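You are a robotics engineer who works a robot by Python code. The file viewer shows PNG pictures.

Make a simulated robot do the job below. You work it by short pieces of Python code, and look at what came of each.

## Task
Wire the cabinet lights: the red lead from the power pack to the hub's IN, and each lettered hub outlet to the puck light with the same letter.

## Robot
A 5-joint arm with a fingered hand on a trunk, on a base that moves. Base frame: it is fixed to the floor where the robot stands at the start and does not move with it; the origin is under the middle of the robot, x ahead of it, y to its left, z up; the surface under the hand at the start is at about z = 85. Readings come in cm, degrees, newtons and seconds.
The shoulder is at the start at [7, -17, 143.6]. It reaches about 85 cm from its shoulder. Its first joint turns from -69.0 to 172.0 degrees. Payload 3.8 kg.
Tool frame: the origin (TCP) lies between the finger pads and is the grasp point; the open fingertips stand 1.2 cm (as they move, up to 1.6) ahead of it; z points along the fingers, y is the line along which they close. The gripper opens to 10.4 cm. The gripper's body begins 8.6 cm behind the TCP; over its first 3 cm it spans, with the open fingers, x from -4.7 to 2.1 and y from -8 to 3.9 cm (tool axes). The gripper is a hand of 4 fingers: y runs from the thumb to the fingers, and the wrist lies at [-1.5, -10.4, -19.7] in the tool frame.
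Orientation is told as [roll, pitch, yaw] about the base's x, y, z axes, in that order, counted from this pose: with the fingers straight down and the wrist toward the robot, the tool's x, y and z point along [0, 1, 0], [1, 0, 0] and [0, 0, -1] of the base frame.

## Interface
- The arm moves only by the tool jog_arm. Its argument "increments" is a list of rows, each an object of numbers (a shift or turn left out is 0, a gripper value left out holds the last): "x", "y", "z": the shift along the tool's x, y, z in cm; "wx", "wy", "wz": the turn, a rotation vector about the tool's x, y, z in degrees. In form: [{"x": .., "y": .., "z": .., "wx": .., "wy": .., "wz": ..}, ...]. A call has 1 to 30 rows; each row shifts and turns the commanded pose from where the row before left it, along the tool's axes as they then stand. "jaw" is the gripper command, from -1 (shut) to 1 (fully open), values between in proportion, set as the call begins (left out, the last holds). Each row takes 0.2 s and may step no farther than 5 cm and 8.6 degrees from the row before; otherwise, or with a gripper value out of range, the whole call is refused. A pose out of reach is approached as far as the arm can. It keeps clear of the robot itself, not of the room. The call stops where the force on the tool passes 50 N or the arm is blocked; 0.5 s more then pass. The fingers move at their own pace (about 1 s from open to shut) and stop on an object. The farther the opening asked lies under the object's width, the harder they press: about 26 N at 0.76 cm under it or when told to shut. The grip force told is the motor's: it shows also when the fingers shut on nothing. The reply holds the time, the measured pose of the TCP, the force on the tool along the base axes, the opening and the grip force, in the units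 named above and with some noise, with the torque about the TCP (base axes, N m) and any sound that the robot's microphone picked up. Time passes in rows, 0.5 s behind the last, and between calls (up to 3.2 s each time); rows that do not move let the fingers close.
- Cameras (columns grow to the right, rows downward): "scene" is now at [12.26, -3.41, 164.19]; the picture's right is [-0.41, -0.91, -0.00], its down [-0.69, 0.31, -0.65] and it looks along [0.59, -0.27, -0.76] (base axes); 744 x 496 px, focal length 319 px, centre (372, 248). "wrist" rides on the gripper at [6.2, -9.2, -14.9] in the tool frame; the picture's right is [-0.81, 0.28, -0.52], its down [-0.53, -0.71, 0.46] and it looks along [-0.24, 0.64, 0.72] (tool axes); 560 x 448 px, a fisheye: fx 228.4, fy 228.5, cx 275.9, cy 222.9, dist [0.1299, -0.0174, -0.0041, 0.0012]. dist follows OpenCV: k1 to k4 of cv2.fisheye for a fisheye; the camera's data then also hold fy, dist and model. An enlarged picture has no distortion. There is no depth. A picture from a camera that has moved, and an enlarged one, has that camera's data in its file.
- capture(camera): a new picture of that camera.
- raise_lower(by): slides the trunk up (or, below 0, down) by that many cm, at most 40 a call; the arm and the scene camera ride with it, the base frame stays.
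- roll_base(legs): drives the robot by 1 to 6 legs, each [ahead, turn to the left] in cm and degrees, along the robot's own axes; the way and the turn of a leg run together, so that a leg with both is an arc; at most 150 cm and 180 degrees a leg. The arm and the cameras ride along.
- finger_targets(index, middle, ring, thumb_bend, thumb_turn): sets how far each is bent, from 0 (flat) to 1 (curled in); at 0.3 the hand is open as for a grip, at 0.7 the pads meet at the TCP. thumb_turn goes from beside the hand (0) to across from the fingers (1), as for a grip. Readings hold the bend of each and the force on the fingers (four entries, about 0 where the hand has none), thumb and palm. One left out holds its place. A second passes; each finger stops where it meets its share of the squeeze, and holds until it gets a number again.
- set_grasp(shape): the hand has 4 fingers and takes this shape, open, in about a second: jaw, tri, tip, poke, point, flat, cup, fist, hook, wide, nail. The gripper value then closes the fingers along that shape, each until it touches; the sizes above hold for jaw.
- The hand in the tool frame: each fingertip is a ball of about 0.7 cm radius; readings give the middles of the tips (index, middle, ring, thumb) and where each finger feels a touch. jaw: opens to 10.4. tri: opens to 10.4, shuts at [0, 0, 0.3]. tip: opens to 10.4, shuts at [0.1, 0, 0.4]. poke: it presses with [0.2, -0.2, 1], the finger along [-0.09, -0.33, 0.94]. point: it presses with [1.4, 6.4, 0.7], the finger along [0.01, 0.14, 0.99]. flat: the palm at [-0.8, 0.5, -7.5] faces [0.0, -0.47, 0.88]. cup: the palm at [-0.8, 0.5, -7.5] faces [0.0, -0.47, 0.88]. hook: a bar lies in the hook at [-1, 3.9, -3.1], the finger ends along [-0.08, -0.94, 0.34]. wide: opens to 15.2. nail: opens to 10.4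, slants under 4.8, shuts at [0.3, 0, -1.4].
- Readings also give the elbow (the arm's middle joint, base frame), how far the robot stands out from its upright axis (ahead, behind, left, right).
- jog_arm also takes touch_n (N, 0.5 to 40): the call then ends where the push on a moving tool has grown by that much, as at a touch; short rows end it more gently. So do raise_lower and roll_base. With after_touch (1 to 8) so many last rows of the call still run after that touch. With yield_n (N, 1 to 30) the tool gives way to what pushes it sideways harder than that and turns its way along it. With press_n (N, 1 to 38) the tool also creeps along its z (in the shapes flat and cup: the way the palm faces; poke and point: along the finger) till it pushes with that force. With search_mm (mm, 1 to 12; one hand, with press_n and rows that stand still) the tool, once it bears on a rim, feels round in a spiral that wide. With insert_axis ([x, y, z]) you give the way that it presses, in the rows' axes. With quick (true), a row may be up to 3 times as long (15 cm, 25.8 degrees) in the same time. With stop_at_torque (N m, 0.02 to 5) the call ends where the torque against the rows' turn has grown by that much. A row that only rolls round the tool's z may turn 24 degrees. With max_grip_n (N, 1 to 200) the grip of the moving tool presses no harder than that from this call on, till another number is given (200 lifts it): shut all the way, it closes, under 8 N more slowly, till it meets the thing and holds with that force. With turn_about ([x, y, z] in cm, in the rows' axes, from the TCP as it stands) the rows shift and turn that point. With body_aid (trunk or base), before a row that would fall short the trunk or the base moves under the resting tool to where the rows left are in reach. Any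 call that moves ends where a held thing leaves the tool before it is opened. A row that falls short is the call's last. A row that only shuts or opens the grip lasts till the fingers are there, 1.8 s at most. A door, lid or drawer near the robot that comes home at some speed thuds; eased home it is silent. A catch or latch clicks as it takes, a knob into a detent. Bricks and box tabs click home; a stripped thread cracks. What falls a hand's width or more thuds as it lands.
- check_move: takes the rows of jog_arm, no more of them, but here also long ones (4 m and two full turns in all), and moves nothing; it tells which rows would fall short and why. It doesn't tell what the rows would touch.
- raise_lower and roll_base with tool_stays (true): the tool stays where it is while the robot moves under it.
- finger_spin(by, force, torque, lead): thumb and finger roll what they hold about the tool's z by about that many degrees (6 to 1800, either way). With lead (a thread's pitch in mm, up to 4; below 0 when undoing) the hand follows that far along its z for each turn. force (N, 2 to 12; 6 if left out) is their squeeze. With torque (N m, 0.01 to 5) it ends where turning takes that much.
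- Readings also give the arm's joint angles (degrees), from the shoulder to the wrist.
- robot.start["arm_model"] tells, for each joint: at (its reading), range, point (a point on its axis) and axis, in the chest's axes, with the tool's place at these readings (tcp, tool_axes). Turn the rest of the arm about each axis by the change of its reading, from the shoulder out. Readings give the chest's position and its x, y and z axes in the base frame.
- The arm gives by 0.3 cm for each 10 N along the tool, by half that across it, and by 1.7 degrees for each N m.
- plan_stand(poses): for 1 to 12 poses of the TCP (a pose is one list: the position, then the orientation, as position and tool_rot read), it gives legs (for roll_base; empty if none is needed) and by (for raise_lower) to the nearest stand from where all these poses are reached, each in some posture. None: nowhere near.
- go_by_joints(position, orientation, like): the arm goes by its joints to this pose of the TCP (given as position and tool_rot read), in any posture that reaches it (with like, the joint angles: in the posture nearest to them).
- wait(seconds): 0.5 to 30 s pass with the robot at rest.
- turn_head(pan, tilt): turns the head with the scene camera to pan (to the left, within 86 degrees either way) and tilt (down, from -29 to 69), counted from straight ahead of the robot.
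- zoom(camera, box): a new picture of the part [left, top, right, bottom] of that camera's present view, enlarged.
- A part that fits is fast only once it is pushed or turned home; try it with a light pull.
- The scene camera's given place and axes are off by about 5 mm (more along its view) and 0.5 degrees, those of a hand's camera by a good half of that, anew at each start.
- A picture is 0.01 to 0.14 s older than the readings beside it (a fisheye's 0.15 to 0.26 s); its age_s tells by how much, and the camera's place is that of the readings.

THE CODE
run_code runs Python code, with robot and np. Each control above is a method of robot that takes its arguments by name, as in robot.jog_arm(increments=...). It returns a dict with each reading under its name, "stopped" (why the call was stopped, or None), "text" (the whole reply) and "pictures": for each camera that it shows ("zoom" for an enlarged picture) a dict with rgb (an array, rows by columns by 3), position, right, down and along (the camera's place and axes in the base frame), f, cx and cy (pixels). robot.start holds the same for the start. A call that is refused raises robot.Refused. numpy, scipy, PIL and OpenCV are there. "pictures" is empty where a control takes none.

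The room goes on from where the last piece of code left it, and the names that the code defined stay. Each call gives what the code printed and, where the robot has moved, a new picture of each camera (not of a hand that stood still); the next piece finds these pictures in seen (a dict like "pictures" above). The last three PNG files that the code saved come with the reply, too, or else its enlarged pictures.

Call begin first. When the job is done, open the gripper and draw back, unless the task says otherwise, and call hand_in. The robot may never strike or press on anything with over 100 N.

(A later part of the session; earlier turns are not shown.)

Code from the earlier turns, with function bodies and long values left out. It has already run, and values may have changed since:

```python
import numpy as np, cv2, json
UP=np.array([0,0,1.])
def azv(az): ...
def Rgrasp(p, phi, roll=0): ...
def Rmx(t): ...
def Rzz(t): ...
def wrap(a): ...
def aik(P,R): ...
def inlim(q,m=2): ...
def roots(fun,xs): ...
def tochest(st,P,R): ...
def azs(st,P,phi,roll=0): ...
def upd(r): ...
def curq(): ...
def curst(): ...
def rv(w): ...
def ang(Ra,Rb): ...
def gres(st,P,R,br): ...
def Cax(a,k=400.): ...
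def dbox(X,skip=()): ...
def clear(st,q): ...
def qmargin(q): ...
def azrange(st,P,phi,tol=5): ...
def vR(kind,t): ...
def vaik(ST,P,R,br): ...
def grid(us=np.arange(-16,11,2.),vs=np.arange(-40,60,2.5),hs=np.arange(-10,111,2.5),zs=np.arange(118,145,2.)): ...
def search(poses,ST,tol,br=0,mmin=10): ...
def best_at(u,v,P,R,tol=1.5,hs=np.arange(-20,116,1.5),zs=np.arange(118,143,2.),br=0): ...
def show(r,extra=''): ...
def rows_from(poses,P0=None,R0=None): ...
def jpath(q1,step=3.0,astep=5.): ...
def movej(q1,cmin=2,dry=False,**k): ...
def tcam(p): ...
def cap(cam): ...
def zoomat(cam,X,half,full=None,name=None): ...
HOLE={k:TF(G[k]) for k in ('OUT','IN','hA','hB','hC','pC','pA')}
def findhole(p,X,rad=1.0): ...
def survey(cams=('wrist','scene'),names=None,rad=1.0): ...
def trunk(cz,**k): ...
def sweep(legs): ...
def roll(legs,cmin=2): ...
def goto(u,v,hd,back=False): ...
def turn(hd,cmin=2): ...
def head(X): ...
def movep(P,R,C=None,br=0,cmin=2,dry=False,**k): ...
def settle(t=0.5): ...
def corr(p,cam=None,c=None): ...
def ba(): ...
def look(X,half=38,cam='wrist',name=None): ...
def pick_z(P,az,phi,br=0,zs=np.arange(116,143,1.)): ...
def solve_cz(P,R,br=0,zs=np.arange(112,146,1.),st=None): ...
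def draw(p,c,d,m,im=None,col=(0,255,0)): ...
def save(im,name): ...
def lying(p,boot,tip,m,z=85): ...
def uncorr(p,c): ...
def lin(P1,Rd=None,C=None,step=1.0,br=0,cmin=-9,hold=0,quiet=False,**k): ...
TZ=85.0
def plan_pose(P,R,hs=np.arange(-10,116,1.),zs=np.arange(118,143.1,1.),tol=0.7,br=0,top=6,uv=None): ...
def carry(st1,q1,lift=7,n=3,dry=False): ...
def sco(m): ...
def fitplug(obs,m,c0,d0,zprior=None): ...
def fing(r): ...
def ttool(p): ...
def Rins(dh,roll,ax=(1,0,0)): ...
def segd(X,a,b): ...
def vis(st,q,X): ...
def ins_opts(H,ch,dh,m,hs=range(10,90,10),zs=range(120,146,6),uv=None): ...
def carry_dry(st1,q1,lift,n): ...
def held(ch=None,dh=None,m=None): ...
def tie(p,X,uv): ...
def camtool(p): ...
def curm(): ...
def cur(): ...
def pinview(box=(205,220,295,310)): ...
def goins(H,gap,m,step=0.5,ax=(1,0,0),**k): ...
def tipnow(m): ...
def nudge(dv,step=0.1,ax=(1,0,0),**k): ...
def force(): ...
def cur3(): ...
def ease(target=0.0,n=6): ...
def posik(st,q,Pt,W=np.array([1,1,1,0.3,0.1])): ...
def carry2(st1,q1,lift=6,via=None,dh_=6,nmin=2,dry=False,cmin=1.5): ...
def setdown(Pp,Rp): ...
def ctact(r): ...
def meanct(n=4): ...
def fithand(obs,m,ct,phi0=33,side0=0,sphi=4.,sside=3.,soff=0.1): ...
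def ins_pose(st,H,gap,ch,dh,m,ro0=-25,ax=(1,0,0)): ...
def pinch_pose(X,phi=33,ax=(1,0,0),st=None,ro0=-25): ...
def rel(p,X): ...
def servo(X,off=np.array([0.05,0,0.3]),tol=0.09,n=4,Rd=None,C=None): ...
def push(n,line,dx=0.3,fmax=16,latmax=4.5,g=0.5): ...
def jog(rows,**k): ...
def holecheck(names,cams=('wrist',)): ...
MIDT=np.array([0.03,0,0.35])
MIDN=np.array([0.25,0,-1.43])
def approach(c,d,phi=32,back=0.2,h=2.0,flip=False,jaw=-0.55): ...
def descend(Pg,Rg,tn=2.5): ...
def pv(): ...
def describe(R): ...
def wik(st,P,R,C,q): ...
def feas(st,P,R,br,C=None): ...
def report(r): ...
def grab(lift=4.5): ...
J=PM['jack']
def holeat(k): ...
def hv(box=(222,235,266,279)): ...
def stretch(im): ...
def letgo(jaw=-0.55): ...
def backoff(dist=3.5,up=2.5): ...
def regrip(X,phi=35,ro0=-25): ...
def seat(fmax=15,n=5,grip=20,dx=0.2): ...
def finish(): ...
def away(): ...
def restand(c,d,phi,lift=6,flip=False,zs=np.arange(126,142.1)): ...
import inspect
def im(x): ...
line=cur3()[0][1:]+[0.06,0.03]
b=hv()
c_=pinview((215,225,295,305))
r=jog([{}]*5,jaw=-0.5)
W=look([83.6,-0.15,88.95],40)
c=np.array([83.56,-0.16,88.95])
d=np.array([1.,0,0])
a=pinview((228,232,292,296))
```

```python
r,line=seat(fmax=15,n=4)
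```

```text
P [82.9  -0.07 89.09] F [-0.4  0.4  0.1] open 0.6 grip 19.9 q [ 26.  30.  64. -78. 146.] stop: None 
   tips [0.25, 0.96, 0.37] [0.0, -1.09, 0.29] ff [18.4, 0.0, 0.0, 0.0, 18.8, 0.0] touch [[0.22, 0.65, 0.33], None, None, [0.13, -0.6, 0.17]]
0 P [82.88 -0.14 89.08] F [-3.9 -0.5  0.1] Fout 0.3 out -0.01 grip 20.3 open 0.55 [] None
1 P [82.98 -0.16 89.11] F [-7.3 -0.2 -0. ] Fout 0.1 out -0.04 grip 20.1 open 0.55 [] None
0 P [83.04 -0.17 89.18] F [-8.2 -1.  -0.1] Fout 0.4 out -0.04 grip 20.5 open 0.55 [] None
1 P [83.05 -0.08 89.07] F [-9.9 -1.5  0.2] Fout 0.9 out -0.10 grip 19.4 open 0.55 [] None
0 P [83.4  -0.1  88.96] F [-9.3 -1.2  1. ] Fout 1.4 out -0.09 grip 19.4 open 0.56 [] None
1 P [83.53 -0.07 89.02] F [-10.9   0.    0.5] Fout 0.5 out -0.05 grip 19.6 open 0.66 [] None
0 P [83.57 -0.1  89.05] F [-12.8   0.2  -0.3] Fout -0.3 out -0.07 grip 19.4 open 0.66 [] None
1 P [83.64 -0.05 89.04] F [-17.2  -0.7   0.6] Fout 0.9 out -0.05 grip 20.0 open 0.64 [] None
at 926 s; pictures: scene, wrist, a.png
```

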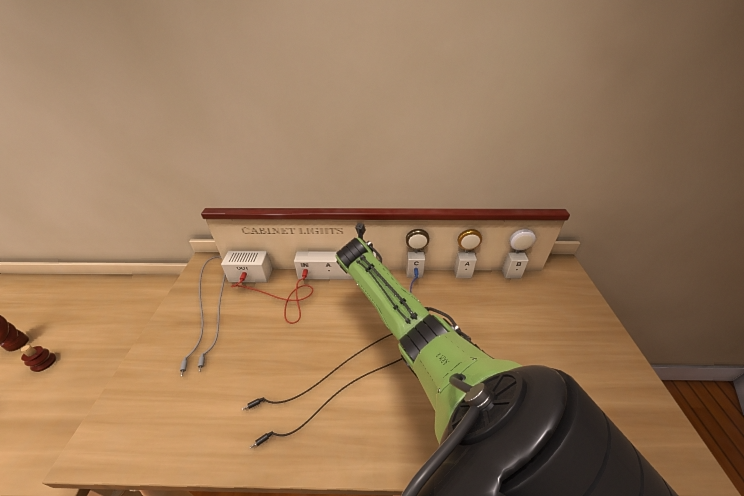

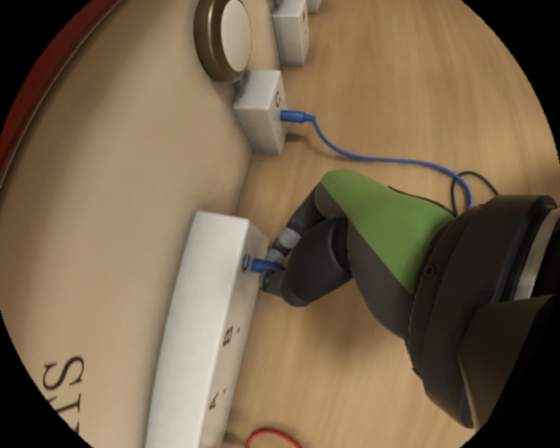

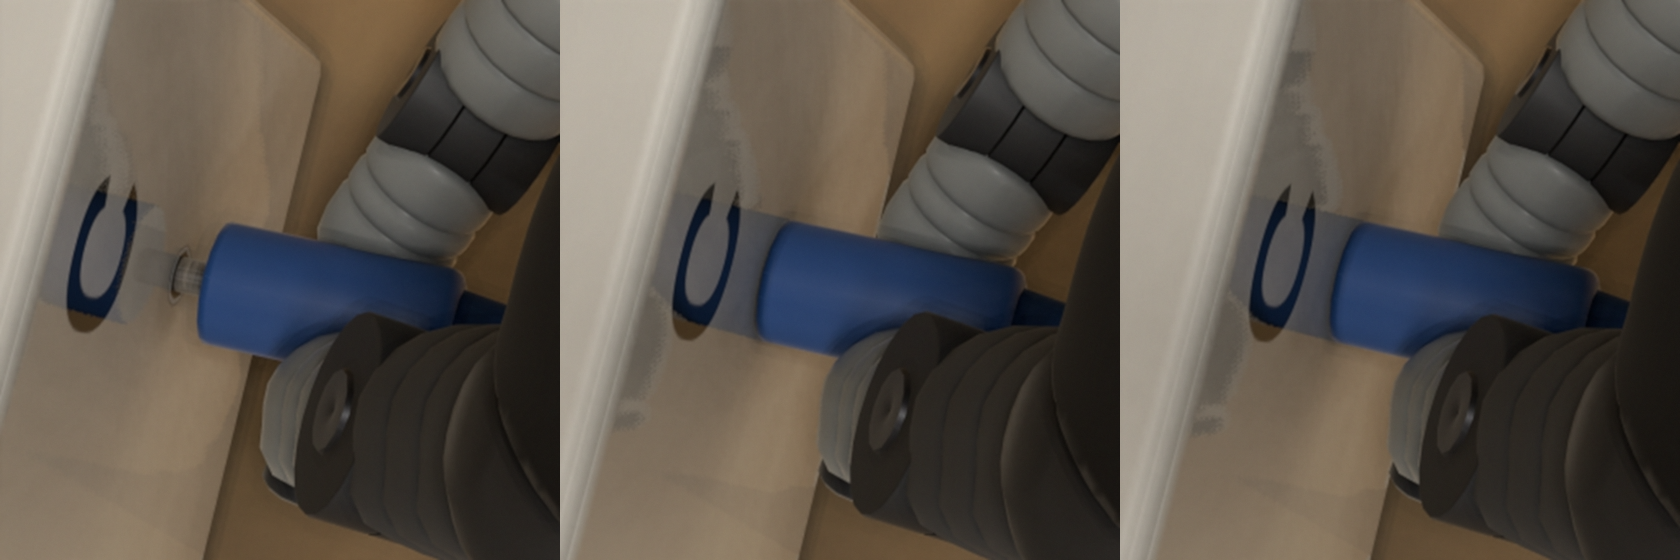

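```python
a=finish();b=pinview((215,225,295,305))
away();trunk(146);settle();head([60,5,85])
save(np.hstack([im(a),im(b)]),'a.png')
```

```text
ease -0.5 [-9.7  0.2  0.3] None
ease -0.5 [-1.7  0.6  0.2] None
ease -0.17 [ 0.6 -0.1 -0.2] None
ease -0.08 [ 2.8 -0.5  0. ] None
pull [ 2.8 -0.5  0. ]
ease 0.16 [ 1.1 -0.5 -0.2] None
ease 0.09 [-0.2 -0.5  0. ] None
 P [83.58 -0.18 89.14] F [-0.2 -0.3 -0.6] open 2.45 grip 0.1 q [ 28.  30.  62. -77. 146.] stop: None 
dev 2.6 cl [13.1  3.1] P [81.72 -1.21 91.4 ] F [-0.1 -0.4  0.5] open 2.45 grip 0.2 q [ 24.  32.  72. -85. 146.] stop: None 
dev 1.2 cl [16.4  6.6] P [75.86 -1.23 97.36] F [-0.4  0.5 -0.3] open 2.45 grip 0.1 q [ 16.  32.  92. -98. 150.] stop: None
at 949 s; pictures: scene, wrist, a.png
```

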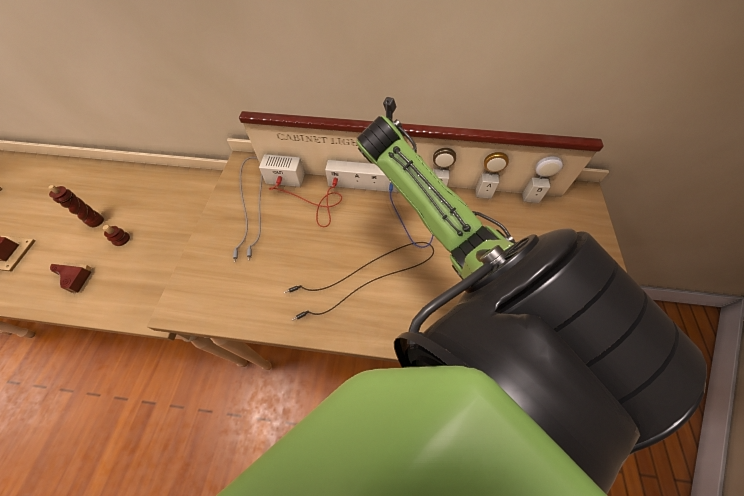

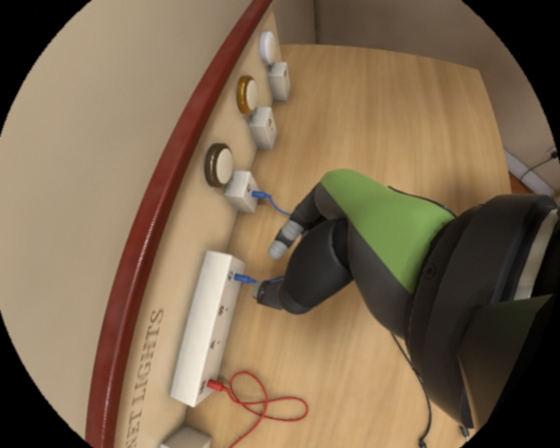

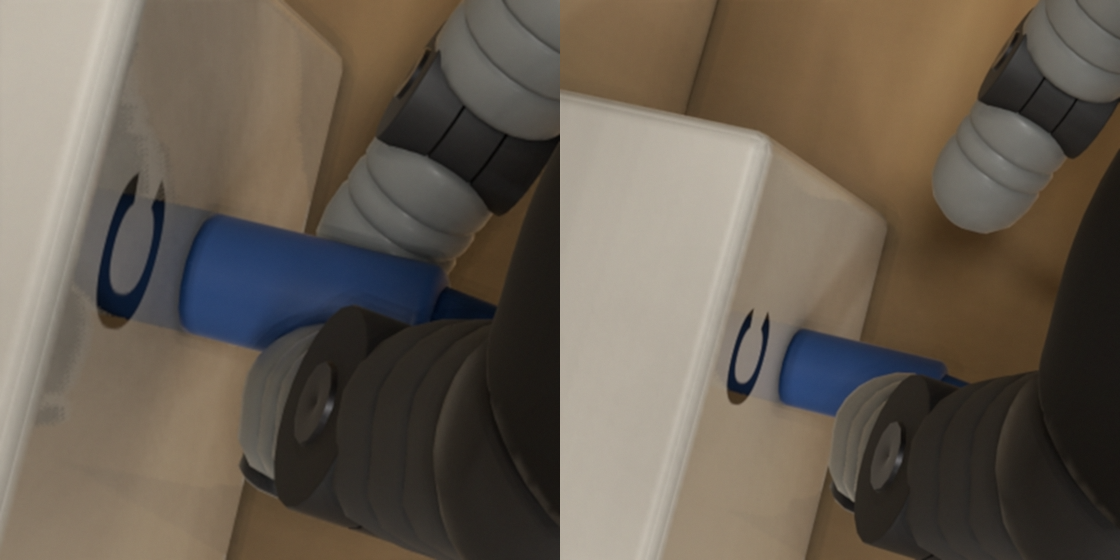

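```python
Z1=look([44,21,85.6],30,cam='scene');Z2=look([66,-9,85.2],45,cam='scene')
save(np.hstack([Z1['rgb'],Z2['rgb']]),'a.png');print(Z1['rgb'].shape)
```

```text
(496, 744, 3)
at 949 s; pictures: a.png
```

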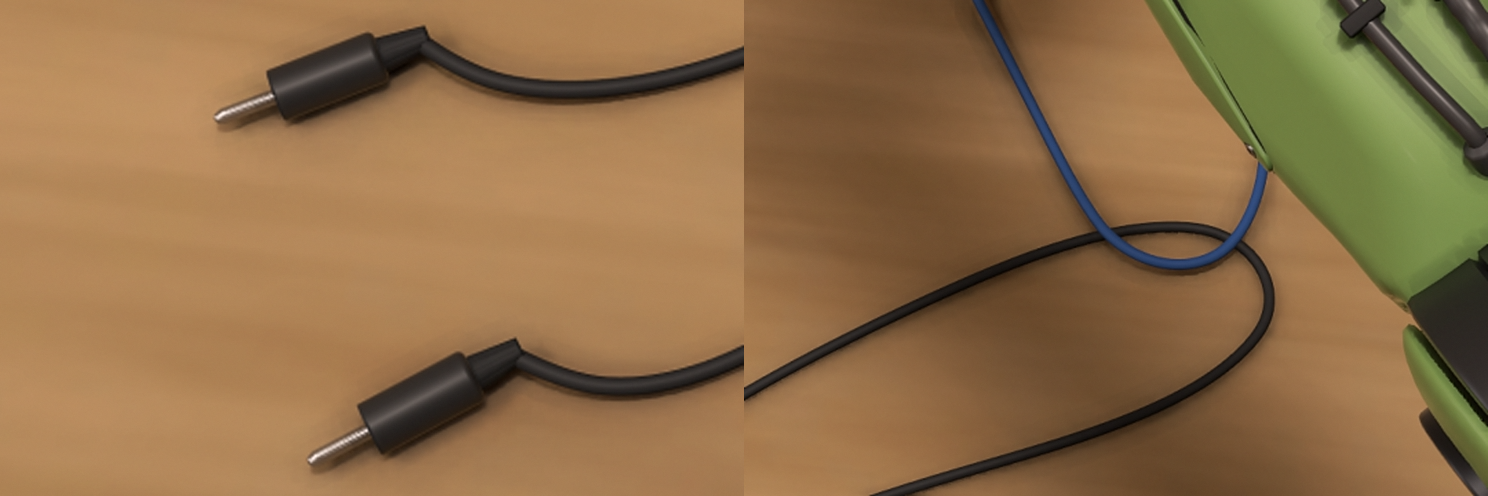

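```python
c,d=lying(Z1,(428,37),(215,121),J,TZ);c2,d2=lying(Z1,(519,350),(308,463),J,TZ)
r=robot.set_grasp(shape='nail');upd(r);MID=MIDN
r=jog([{}]*5,jaw=-0.55,max_grip_n=5)
R=Rgrasp(d,27);o=plan_pose(c-R@MID+[0,0,0.25],R,zs=np.arange(126,144.1),top=4,tol=0.6)
st1,q1=o[0]
carry2(st1,q1,6,dry=True)
```

```text
centre [47.71 23.27 85.6 ] az 120.7 len 4.85
centre [40.69 19.56 85.6 ] az 127.1 len 4.82
[  5.93  -7.03  79.   144.  ] res 0.0 m 44.0 [-22.  27.  89. -26.  77.] [11.4  0.4]
[  5.93  -7.03  79.   143.  ] res 0.1 m 43.0 [-23.  28.  91. -28.  78.] [11.4  0.4]
[  5.93  -7.03  80.   144.  ] res -0.6 m 43.0 [-23.  28.  89. -26.  79.] [11.4  0.3]
[  5.93  -7.03  79.   142.  ] res 0.2 m 42.0 [-24.  29.  94. -29.  79.] [11.4  0.4]
1 [ 52. 147.] [ 75.   5. 107.] [ 72.  -0. 104.] [ -1.  38. 102. -90. 138.] [27.1 14.1]
2 [ 58. 147.] [ 71.   6. 104.] [ 67.   4. 101.] [-12.  40. 106. -78. 126.] [28.1 16.3]
3 [ 63. 147.] [ 66.  10. 101.] [63.  9. 98.] [-20.  40. 106. -65. 114.] [25.9 13.8]
4 [ 68. 148.] [61. 14. 98.] [58. 13. 95.] [-24.  39. 103. -52. 101.] [23.  10.9]
5 [ 74. 148.] [56. 18. 95.] [53. 17. 92.] [-26.  35.  97. -38.  89.] [19.8  8. ]
6 [ 79. 148.] [51. 22. 92.] [48. 24. 89.] [-22.  27.  89. -26.  77.] [15.9  4.9]
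worst [15.86  4.91]
at 952 s; pictures: scene, wrist
```

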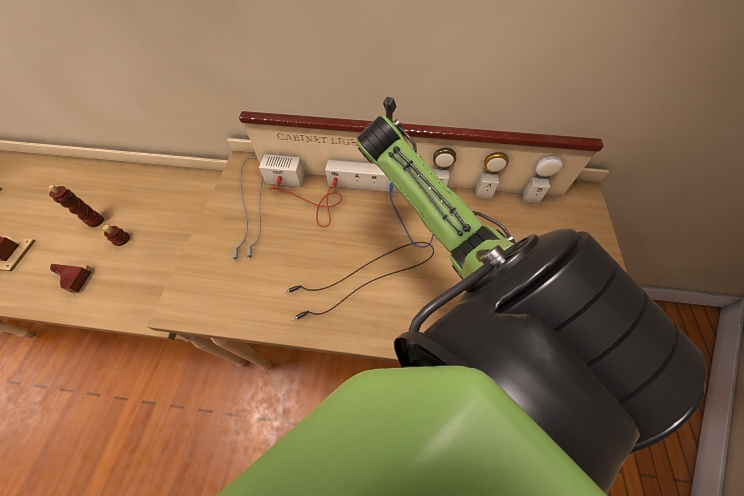

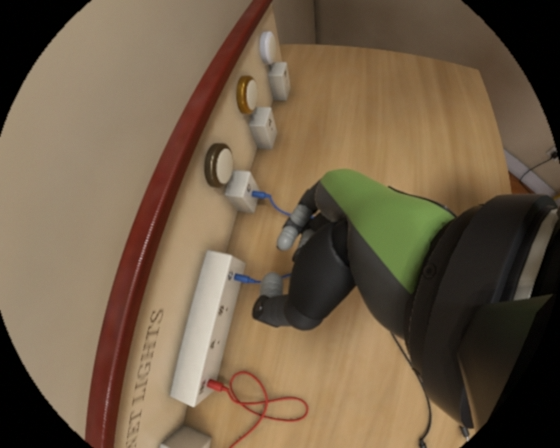

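```python
st1,q1=o[3]
r=carry2(st1,q1,6);head(c)
W=look(c,45);S=look(c,20,cam='scene')
save(draw(W,c,d,J),'a.png');save(draw(S,c,d,J),'b.png')
```

```text
worst [17.36  6.45]
None P [47.4  23.66 90.46] F [-0.1  0.2  0.2] open 2.36 grip 0.0 q [-24.  29.  94. -30.  80.] stop: None 
[  5.72  -7.    78.96 147.91]
at 973 s; pictures: scene, wrist, a.png, b.png
```

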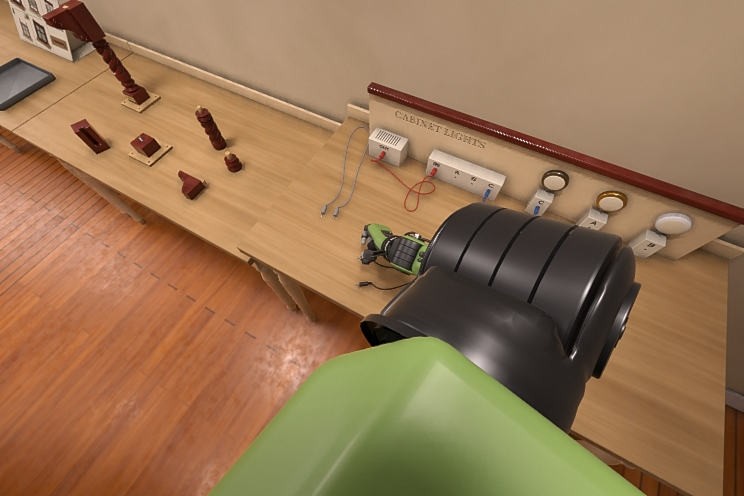

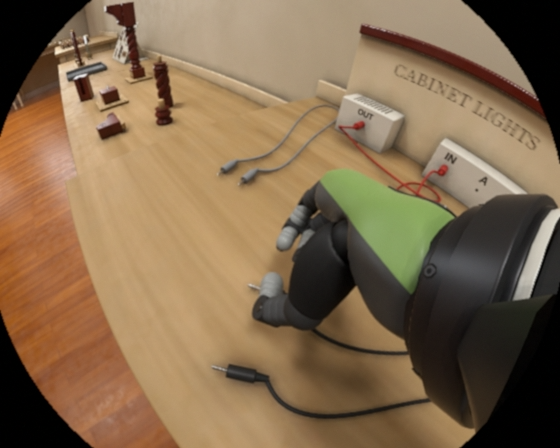

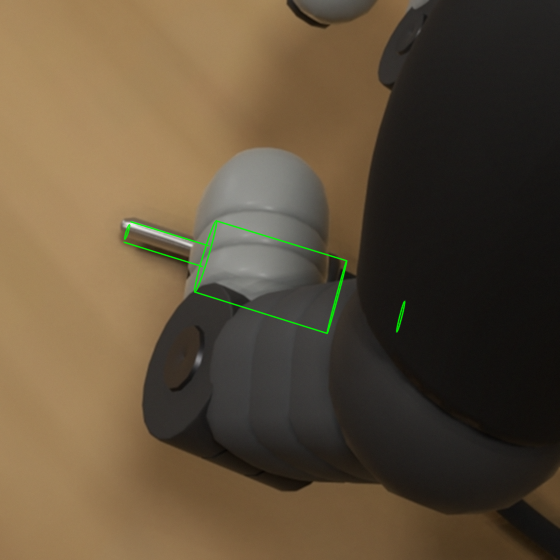

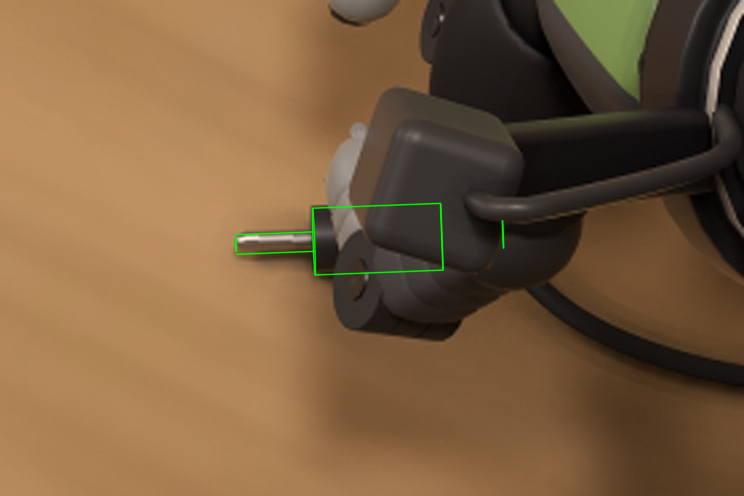

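```python
c=c+0.04*azv(40)
Pg,Rg=approach(c,d,phi=27,back=0.25)
r=descend(Pg,Rg,3)
a=pv();save(im(a),'a.png')
```

```text
cz [(122.8, array([-44.,  76., 130., -52., 129.]))]
movej n 12 clear [17.33  6.44] zmin 90.5 end [ 47.67  23.43 109.61]
 P [ 47.59  23.47 109.63] F [ 0.5  0.1 -0.3] open 2.36 grip 0.0 q [-44.  76. 130. -52. 128.] stop: None 
dev 0.4 cl [13.2  2.2] P [47.76 23.64 86.38] F [ 0.7 -0.4 -0.3] open 2.36 grip 0.0 q [-43.  75. 130. -52. 128.] stop: None 
dev 0.1 cl [13.2  2.3] P [47.58 23.35 86.37] F [ 0.3 -0.6 -0.2] open 2.36 grip 0.0 q [-44.  75. 130. -52. 128.] stop: None 
 P [47.7  23.45 85.11] F [-0.4  0.1 -0.7] open 2.36 grip 0.0 q [-44.  76. 130. -52. 128.] stop: None 
dev 0.6 cl [10.6 -0.2] P [47.54 23.42 84.38] F [ 0.4 -0.1  0.6] open 2.33 grip 0.1 q [-43.  74. 130. -52. 126.] stop: stopped in row 10: the force on the tool changed by as much as was asked; the commanded pose now lies on the row's line, as far along as the tool got 
   tips [0.36, 1.88, -1.38] [0.26, -2.01, -1.52] ff [0.1, 0.0, 0.0, 0.1, 0.0, 0.1] touch None
target [47.65 23.44 84.46] at [47.53 23.41 84.34]
at 985 s; pictures: scene, wrist, a.png
```

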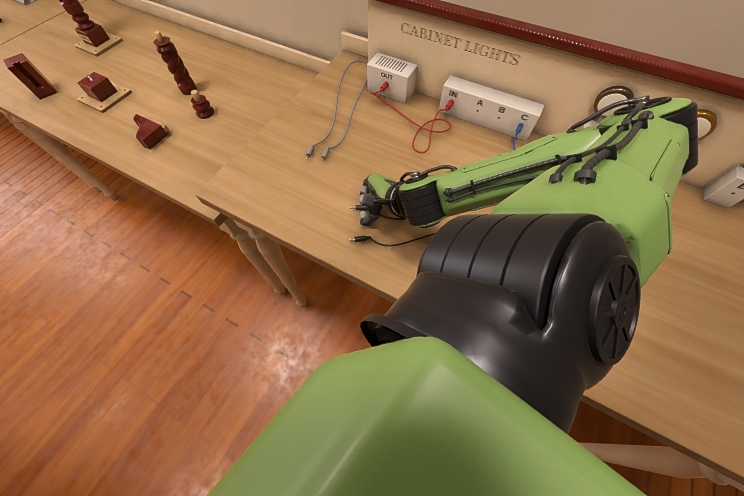

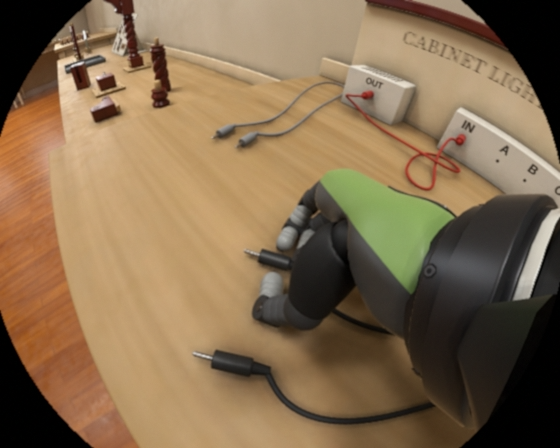

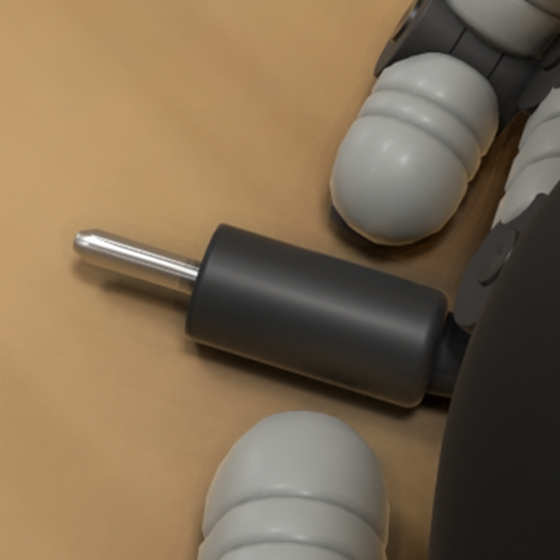

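```python
A=grab()
print(curst(),cur3()[0])
```

```text
P [47.5  23.45 84.34] F [-0.   0.1  3.5] open 0.63 grip 4.5 q [-43.  73. 129. -52. 126.] stop: None 
   tips [0.43, 1.0, -1.37] [0.29, -1.28, -1.5] ff [7.5, 0.1, 0.0, 0.1, 4.8, 0.0] touch [[0.12, 0.66, -1.07], None, None, [0.33, -0.81, -1.44]]
 P [47.55 23.47 88.7 ] F [-1.1  0.9  0.2] open 0.68 grip 3.2 q [-43.  74. 130. -52. 126.] stop: None 
   tips [0.33, 1.0, -1.36] [0.29, -1.28, -1.5] ff [2.7, 0.0, 0.0, 0.0, 2.5, 0.0] touch [[0.33, 0.43, -1.23], None, None, [0.18, -0.71, -1.45]]
[  5.88  -6.94  78.96 127.43] [47.54 23.39 88.68]
at 989 s; pictures: scene, wrist, a.png
```

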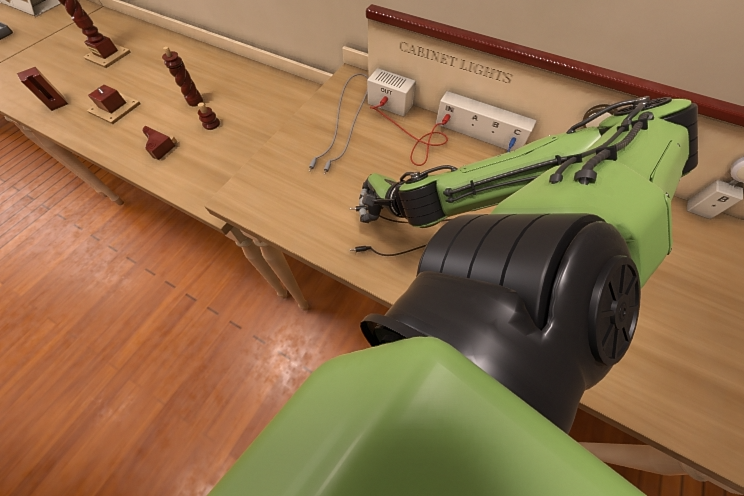

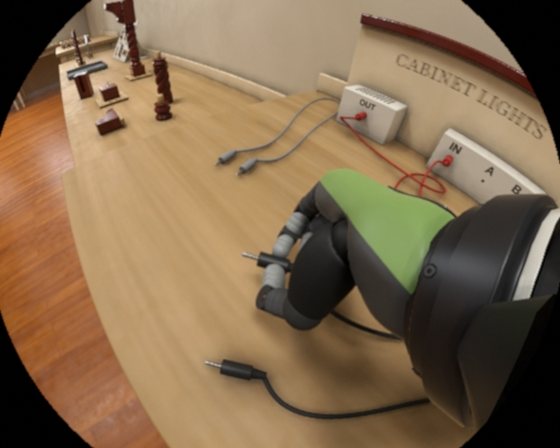

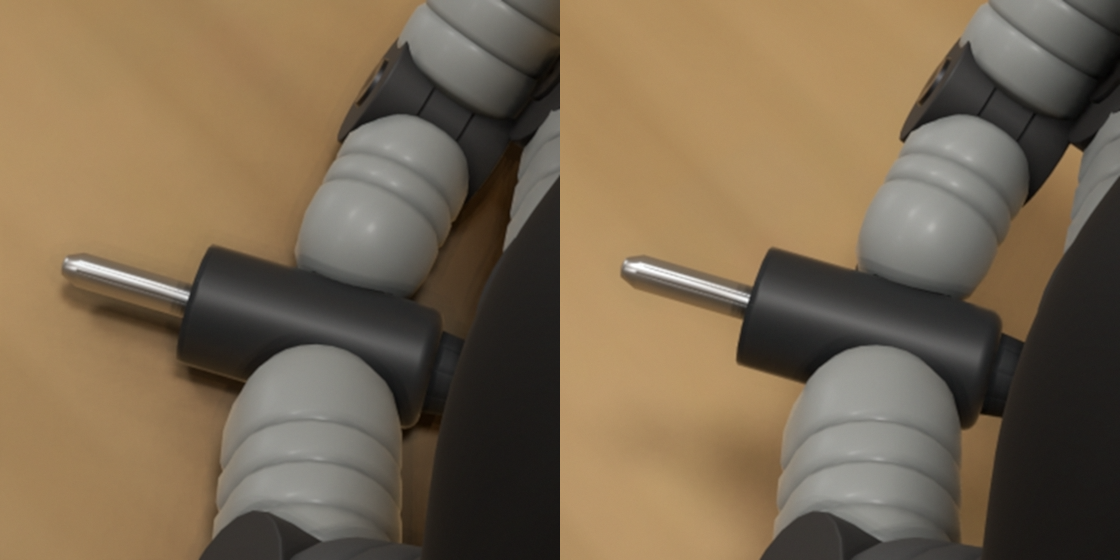

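```python
ch,dh=fithand([(A,dict(tip=(62,267),front=(196,307),back=(423,371)))],J,np.array([0.24,-0.17,-1.22]),phi0=27,side0=-2,sphi=3)
held(ch,dh,J)
P,R=cur()
st=curst();q=curq()
q2=posik(st,q,P+np.array([-4,10,1.]));print(q2.round(0),clear(st,q2))
r=lin(P+np.array([-4,10,1.]),R,C=Cax(UP,3),step=1.0,touch_n=4)
r=trunk(134);settle();head([62,-5,85])
Z2=look([62,-5,85.2],70,cam='scene');a=pv()
save(Z2['rgb'],'a.png');save(a['rgb'],'b.png')
```

```text
in hand c [ 0.52 -0.1  -1.13] phi 26.7 side -0.9 chi 0.27 pinch s -0.29 out -0.04
[-23.  37. 120. -41. 126.] (np.float64(9.31924937836564), np.float64(2.155217673903195))
dev 7.6 cl [5.2 4.7] P [43.66 33.45 89.77] F [-0.   0.3 -0.4] open 0.68 grip 3.7 q [ -8.  28. 126. -77.  78.] stop: None
at 997 s; pictures: scene, wrist, a.png, b.png
```

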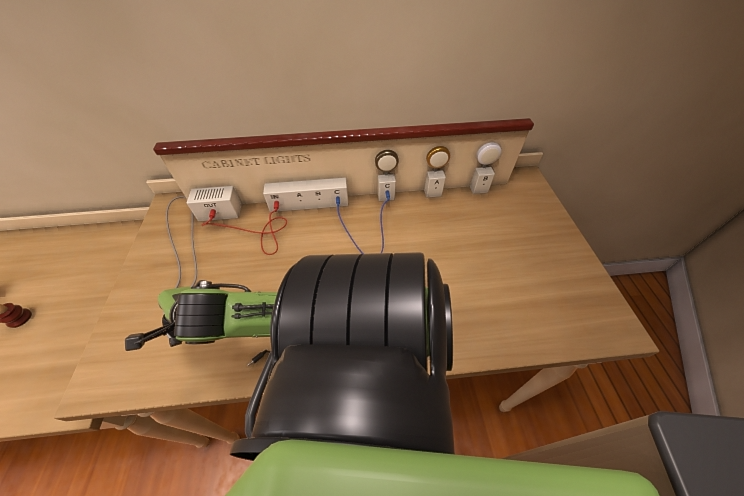

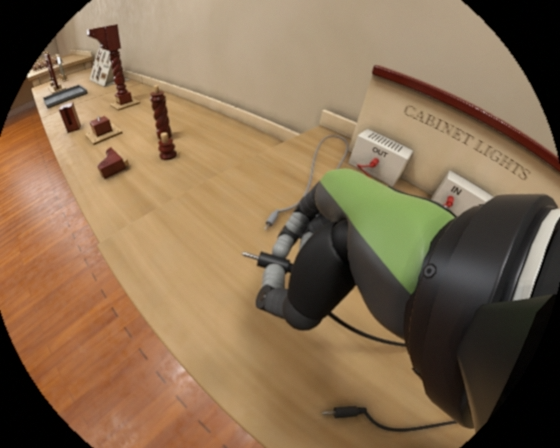

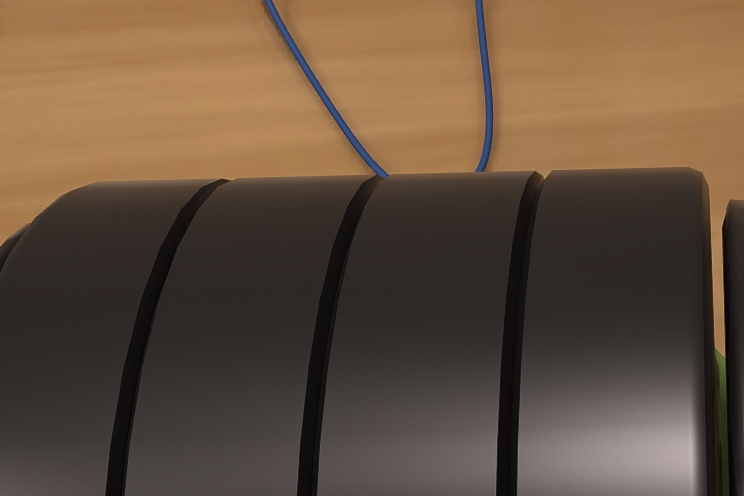

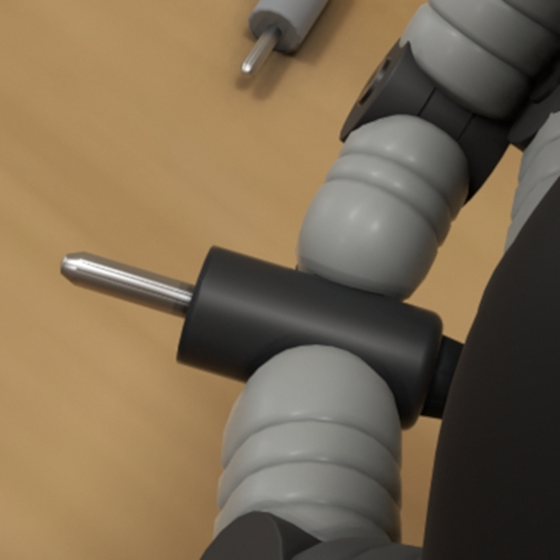

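```python
ins_opts(HOLE['pB'],ch,dh,J,hs=(2,8,14,20,26,32),zs=(120,124,128,132))
```

```text
20 120 roll -9->-13 [ 52.  39.  39. -72.  96.] m 37 cl [ 9.1 -0.3] vis tip -2.7 front -2.7
20 124 roll -11->-15 [ 53.  37.  29. -63.  96.] m 27 cl [ 9.2 -0.3] vis tip -2.7 front -2.7
26 120 roll -2->-5 [ 42.  45.  48. -74. 100.] m 36 cl [ 8.8 -0.3] vis tip -4.4 front -4.3
26 124 roll -4->-7 [ 42.  44.  40. -67. 101.] m 38 cl [ 8.9 -0.3] vis tip -4.3 front -4.2
32 120 roll 6->3 [ 31.  52.  53. -76. 106.] m 35 cl [ 8.4 -0.3] vis tip -4.9 front -4.7
32 124 roll 4->0 [ 32.  50.  46. -69. 108.] m 41 cl [ 8.5 -0.3] vis tip -5.0 front -4.9
32 128 roll 1->-3 [ 35.  48.  35. -61. 107.] m 33 cl [ 8.6 -0.3] vis tip -5.2 front -5.0
at 997 s; pictures: none, as the robot has not moved
```

```python
def pp_at(st,X,phi=35):
    def fun0(ro):
        R=Rgrasp([1,0,0],phi,ro);return np.array(X)-R@np.array([0.05,0,0.3]),R
    return [(round(o[0],1),o[1].round(0),round(qmargin(o[1]))) for o in roots(lambda ro:tochest(st,*fun0(ro)),np.arange(-65,40,5.)) if o[2]==0]
for hd,cz in [(17,118),(20,118),(20,120),(23,120),(23,122),(26,122)]:
    s=curst();s[2]=hd;s[3]=cz
    try:
        P,R,q,ro=ins_pose(s,HOLE['pB'],-0.8,ch,dh,J);s2=s.copy();s2[3]+=2.5
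        print(hd,cz,round(ro,1),q.round(0),np.round(clear(s,q),1),pp_at(s2,HOLE['pB']-np.array([1.6,0,0])))
    except Exception as e: print(hd,cz,e)
```

```text
17 118 -14.9 [ 54.  36.  42. -76.  94.] [ 9.8 -0.3] [(-11.6, array([ 43.,  37.,  54., -71., 102.]), 44)]
20 118 -11.3 [ 49.  40.  46. -77.  96.] [ 9.6 -0.3] [(-8.4, array([ 39.,  40.,  57., -72., 105.]), 43)]
20 120 -11.7 [ 49.  39.  44. -74.  97.] [ 9.6 -0.3] [(-9.1, array([ 39.,  40.,  54., -69., 106.]), 46)]
23 120 -8.0 [ 44.  42.  48. -75.  99.] [ 9.5 -0.3] [(-5.8, array([ 34.,  43.,  57., -70., 108.]), 45)]
23 122 -8.7 [ 44.  42.  44. -72.  99.] [ 9.5 -0.3] [(-6.7, array([ 34.,  42.,  54., -67., 109.]), 48)]
26 122 -5.0 [ 39.  45.  48. -73. 102.] [ 9.3 -0.3] [(-3.5, array([ 29.,  46.,  56., -67., 112.]), 48)]
at 997 s; pictures: none, as the robot has not moved
```

```python
st1=curst();st1[2]=20;st1[3]=120
P,R,q1,ro=ins_pose(st1,HOLE['pB'],4,ch,dh,J);print(P,ro,q1.round(0))
via=[[58,20,96],[68,-5,96],[73,-32,94]]
carry2(st1,q1,2.5,via=via,dry=True)
```

```text
[ 79.17 -45.01  87.71] -4.351801400940548 [ 33.  42.  67. -84. 102.]
1 [ 73. 133.] [47. 29. 96.] [48. 30. 96.] [ -7.  29. 126. -78.  81.] [11.1 12.2]
2 [ 67. 132.] [52. 25. 96.] [55. 24. 96.] [ -6.  34. 125. -80.  83.] [11.1 11.9]
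3 [ 61. 131.] [58. 19. 96.] [59. 16. 96.] [ -8.  39. 127. -83.  85.] [11.5 11.7]
4 [ 55. 129.] [62. 11. 96.] [63.  8. 96.] [ -9.  45. 128. -86.  88.] [12.3 11.6]
5 [ 49. 128.] [64.  2. 96.] [67.  0. 96.] [ -8.  49. 126. -88.  90.] [13.3 11.4]
6 [ 44. 127.] [67. -6. 96.] [69. -8. 96.] [ -6.  51. 123. -91.  92.] [13.6 10.9]
7 [ 38. 126.] [ 69. -15.  96.] [ 71. -17.  95.] [ -3.  51. 118. -93.  95.] [12.7 10.3]
8 [ 32. 125.] [ 70. -24.  95.] [ 74. -26.  94.] [  5.  50. 109. -94.  97.] [11.2  9.8]
9 [ 26. 124.] [ 71. -33.  94.] [ 77. -34.  92.] [ 18.  44.  92. -92.  99.] [9.5 6.4]
10 [ 20. 122.] [ 74. -41.  92.] [ 79. -45.  90.] [ 33.  42.  67. -84. 102.] [9.5 4. ]
worst [9.49 4.02]
at 997 s; pictures: none, as the robot has not moved
```

```python
sm=curst();sm[2]=44;sm[3]=128
r=carry2(sm,np.array([-6,51,123,-91,92.]),0.5,via=[[58,20,96]])
head([60,0,85]);a=pv();save(a['rgb'],'b.png')
```

```text
worst [10.99 12.  ]
None P [69.58 -7.87 97.23] F [-0.2  0.2  0. ] open 0.57 grip 2.7 q [ -6.  51. 123. -91.  92.] stop: None 
[  5.81  -6.93  43.95 128.66]
at 1017 s; pictures: scene, wrist, b.png
```

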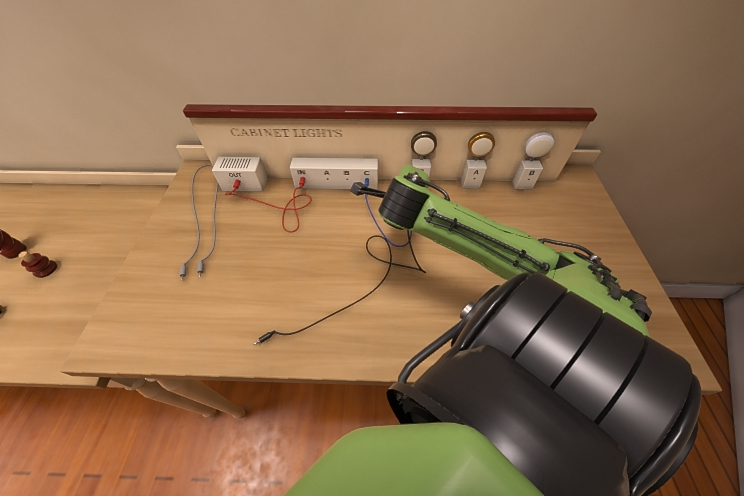

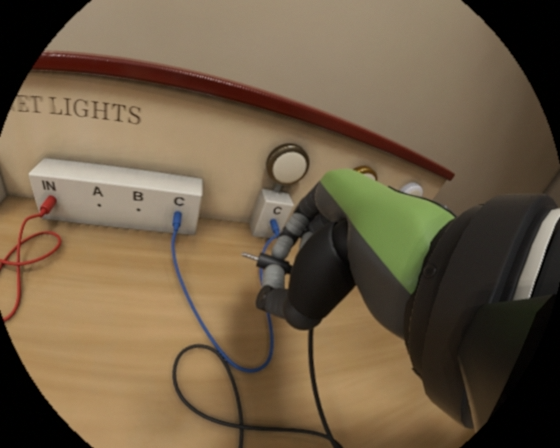

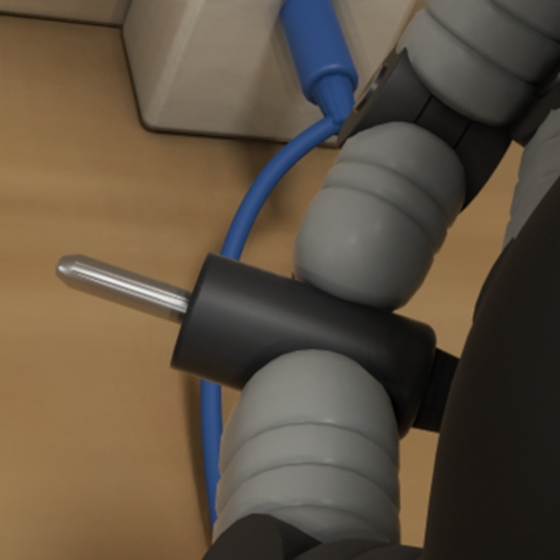

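```python
r=carry2(st1,q1,2.5,via=[[73,-32,94]]);fing(r)
head([62,-15,85]);a=pv();save(a['rgb'],'b.png')
```

```text
worst [9.57 3.91]
None P [ 79.3  -44.99  90.2 ] F [ 0.3 -0.2  0. ] open 0.55 grip 3.4 q [ 33.  42.  67. -84. 102.] stop: None 
[  5.81  -6.92  19.98 122.65]
   tips [0.32, 0.8, -1.28] [0.27, -1.31, -1.45] ff [3.3, 0.0, 0.0, 0.1, 3.2, 0.1] touch [[0.25, 0.31, -1.05], None, None, [0.3, -0.7, -1.27]]
at 1031 s; pictures: scene, wrist, b.png
```

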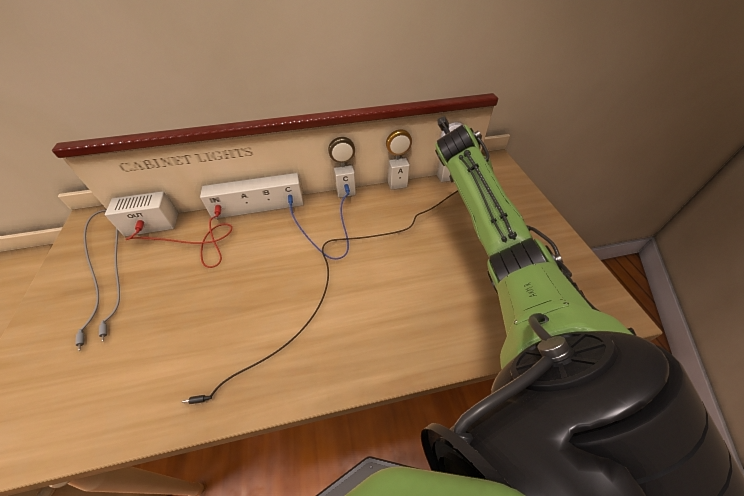

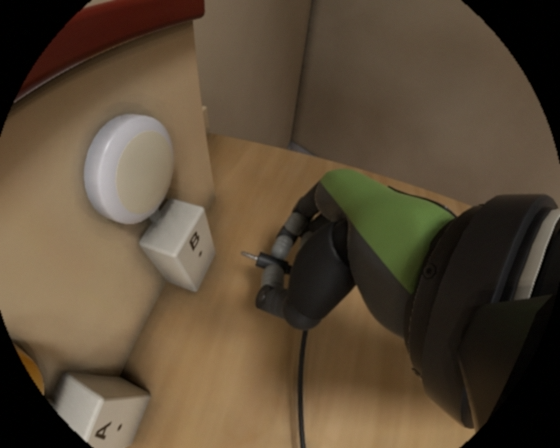

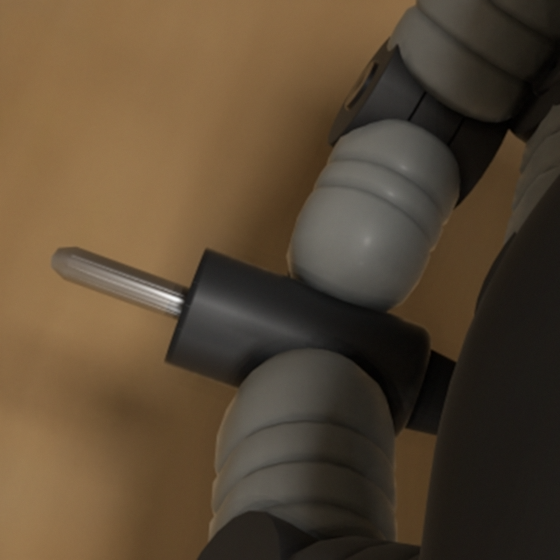

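```python
r=trunk(st1[3],touch_n=3);show(r);settle()
head(HOLE['pB'])
H=holeat('pB')
A=pv()
g=np.clip(255*(A['rgb']/255.)**0.5*1.2,0,255).astype(np.uint8)
save(g,'a.png')
```

```text
P [ 79.26 -45.18  87.61] F [-0.4 -0.1 -1. ] open 0.55 grip 2.7 q [ 33.  42.  67. -84. 102.] stop: None 
hole [ 85.81 -45.04  88.95] (np.float64(0.1439907857625439), np.float64(0.08721843405280195))
at 1035 s; pictures: scene, wrist, a.png
```

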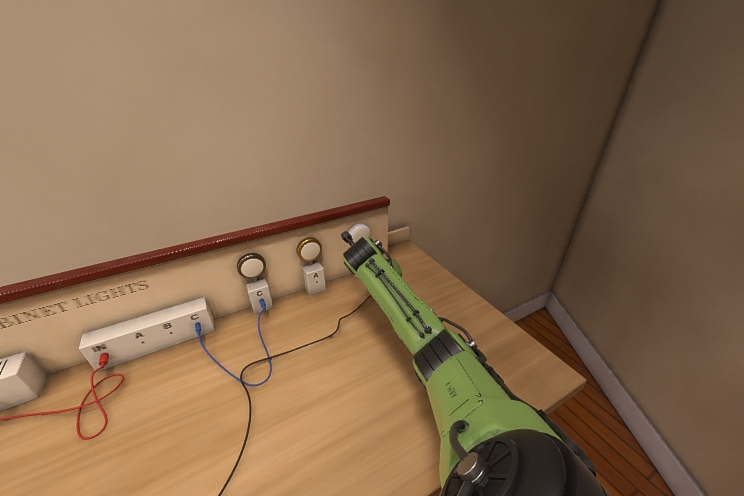

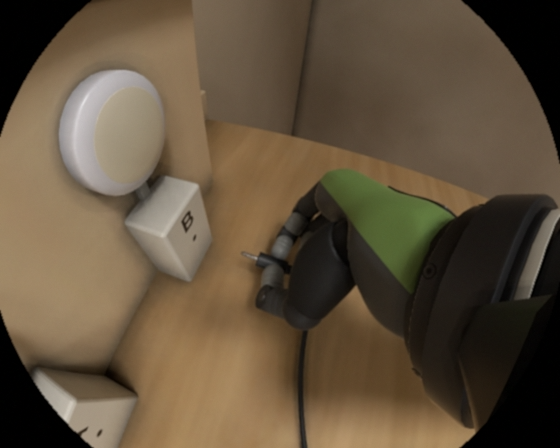

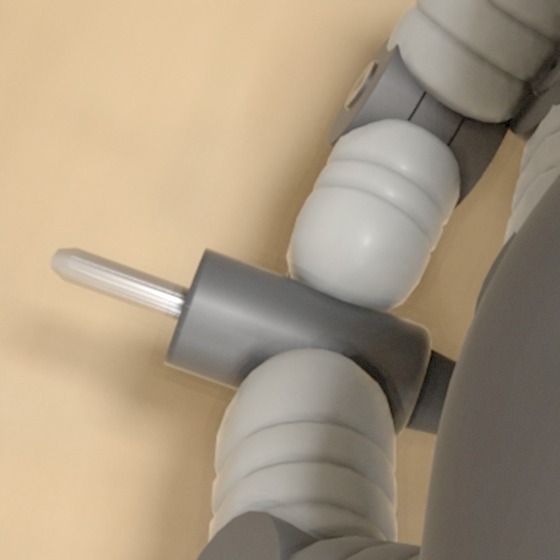

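```python
pts=dict(tip=(53,259),front=(186,305),back=(413,385))
ims=[]
for phi0,sphi,ss in [(27,15,1.0),(18,2,3),(22,2,3)]:
    ch_,dh_=fithand([(A,pts)],J,np.array([0.26,-0.19,-1.16]),phi0=phi0,side0=-1,sphi=sphi,sside=ss)
    ims.append(draw(ttool(A),ch_,dh_,J,im=g.copy(),col=(255,0,0)))
save(np.hstack(ims),'a.png')
```

```text
in hand c [ 0.57 -0.18 -1.07] phi 20.4 side -0.9 chi 0.25 pinch s -0.32 out -0.02
in hand c [ 0.57 -0.19 -1.08] phi 18.5 side -1.9 chi 0.27 pinch s -0.31 out -0.02
in hand c [ 0.57 -0.18 -1.07] phi 21.8 side -0.1 chi 0.23 pinch s -0.32 out -0.03
at 1035 s; pictures: a.png
```

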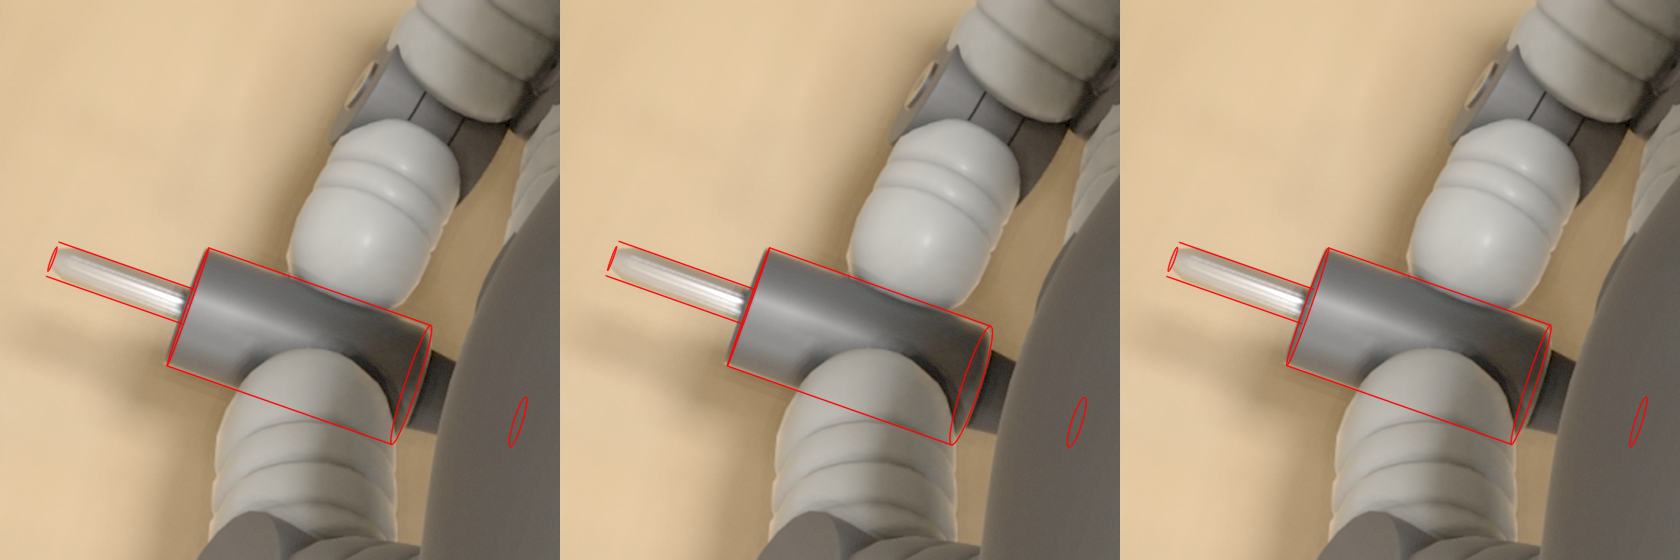

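```python
ch,dh=fithand([(A,pts)],J,np.array([0.26,-0.19,-1.16]),phi0=19.3,side0=-1,sphi=1.5,sside=2)
held()
for gap in (4,1.5,0.35,-0.85):
    P,R,q,ro=ins_pose(curst(),H,gap,ch,dh,J);print(gap,P,round(ro,1),q.round(0),np.round(clear(curst(),q),1),'cam',P+R@np.array([6.2,-9.2,-14.9]))
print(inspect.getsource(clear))
```

```text
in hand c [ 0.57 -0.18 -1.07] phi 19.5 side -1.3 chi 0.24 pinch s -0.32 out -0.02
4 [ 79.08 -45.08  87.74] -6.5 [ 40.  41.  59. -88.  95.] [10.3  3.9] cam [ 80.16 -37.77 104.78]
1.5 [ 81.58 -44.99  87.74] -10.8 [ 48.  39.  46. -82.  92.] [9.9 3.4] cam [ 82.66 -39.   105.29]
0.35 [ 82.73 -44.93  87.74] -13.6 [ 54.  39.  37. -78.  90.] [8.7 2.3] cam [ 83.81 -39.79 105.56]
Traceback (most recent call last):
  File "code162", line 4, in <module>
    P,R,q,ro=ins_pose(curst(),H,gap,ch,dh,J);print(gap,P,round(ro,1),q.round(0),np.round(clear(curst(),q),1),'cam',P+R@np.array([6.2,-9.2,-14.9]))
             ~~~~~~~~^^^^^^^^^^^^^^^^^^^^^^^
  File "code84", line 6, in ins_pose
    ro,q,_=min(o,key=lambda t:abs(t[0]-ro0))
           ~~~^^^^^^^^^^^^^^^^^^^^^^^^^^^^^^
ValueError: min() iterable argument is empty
at 1035 s; pictures: none, as the robot has not moved
```

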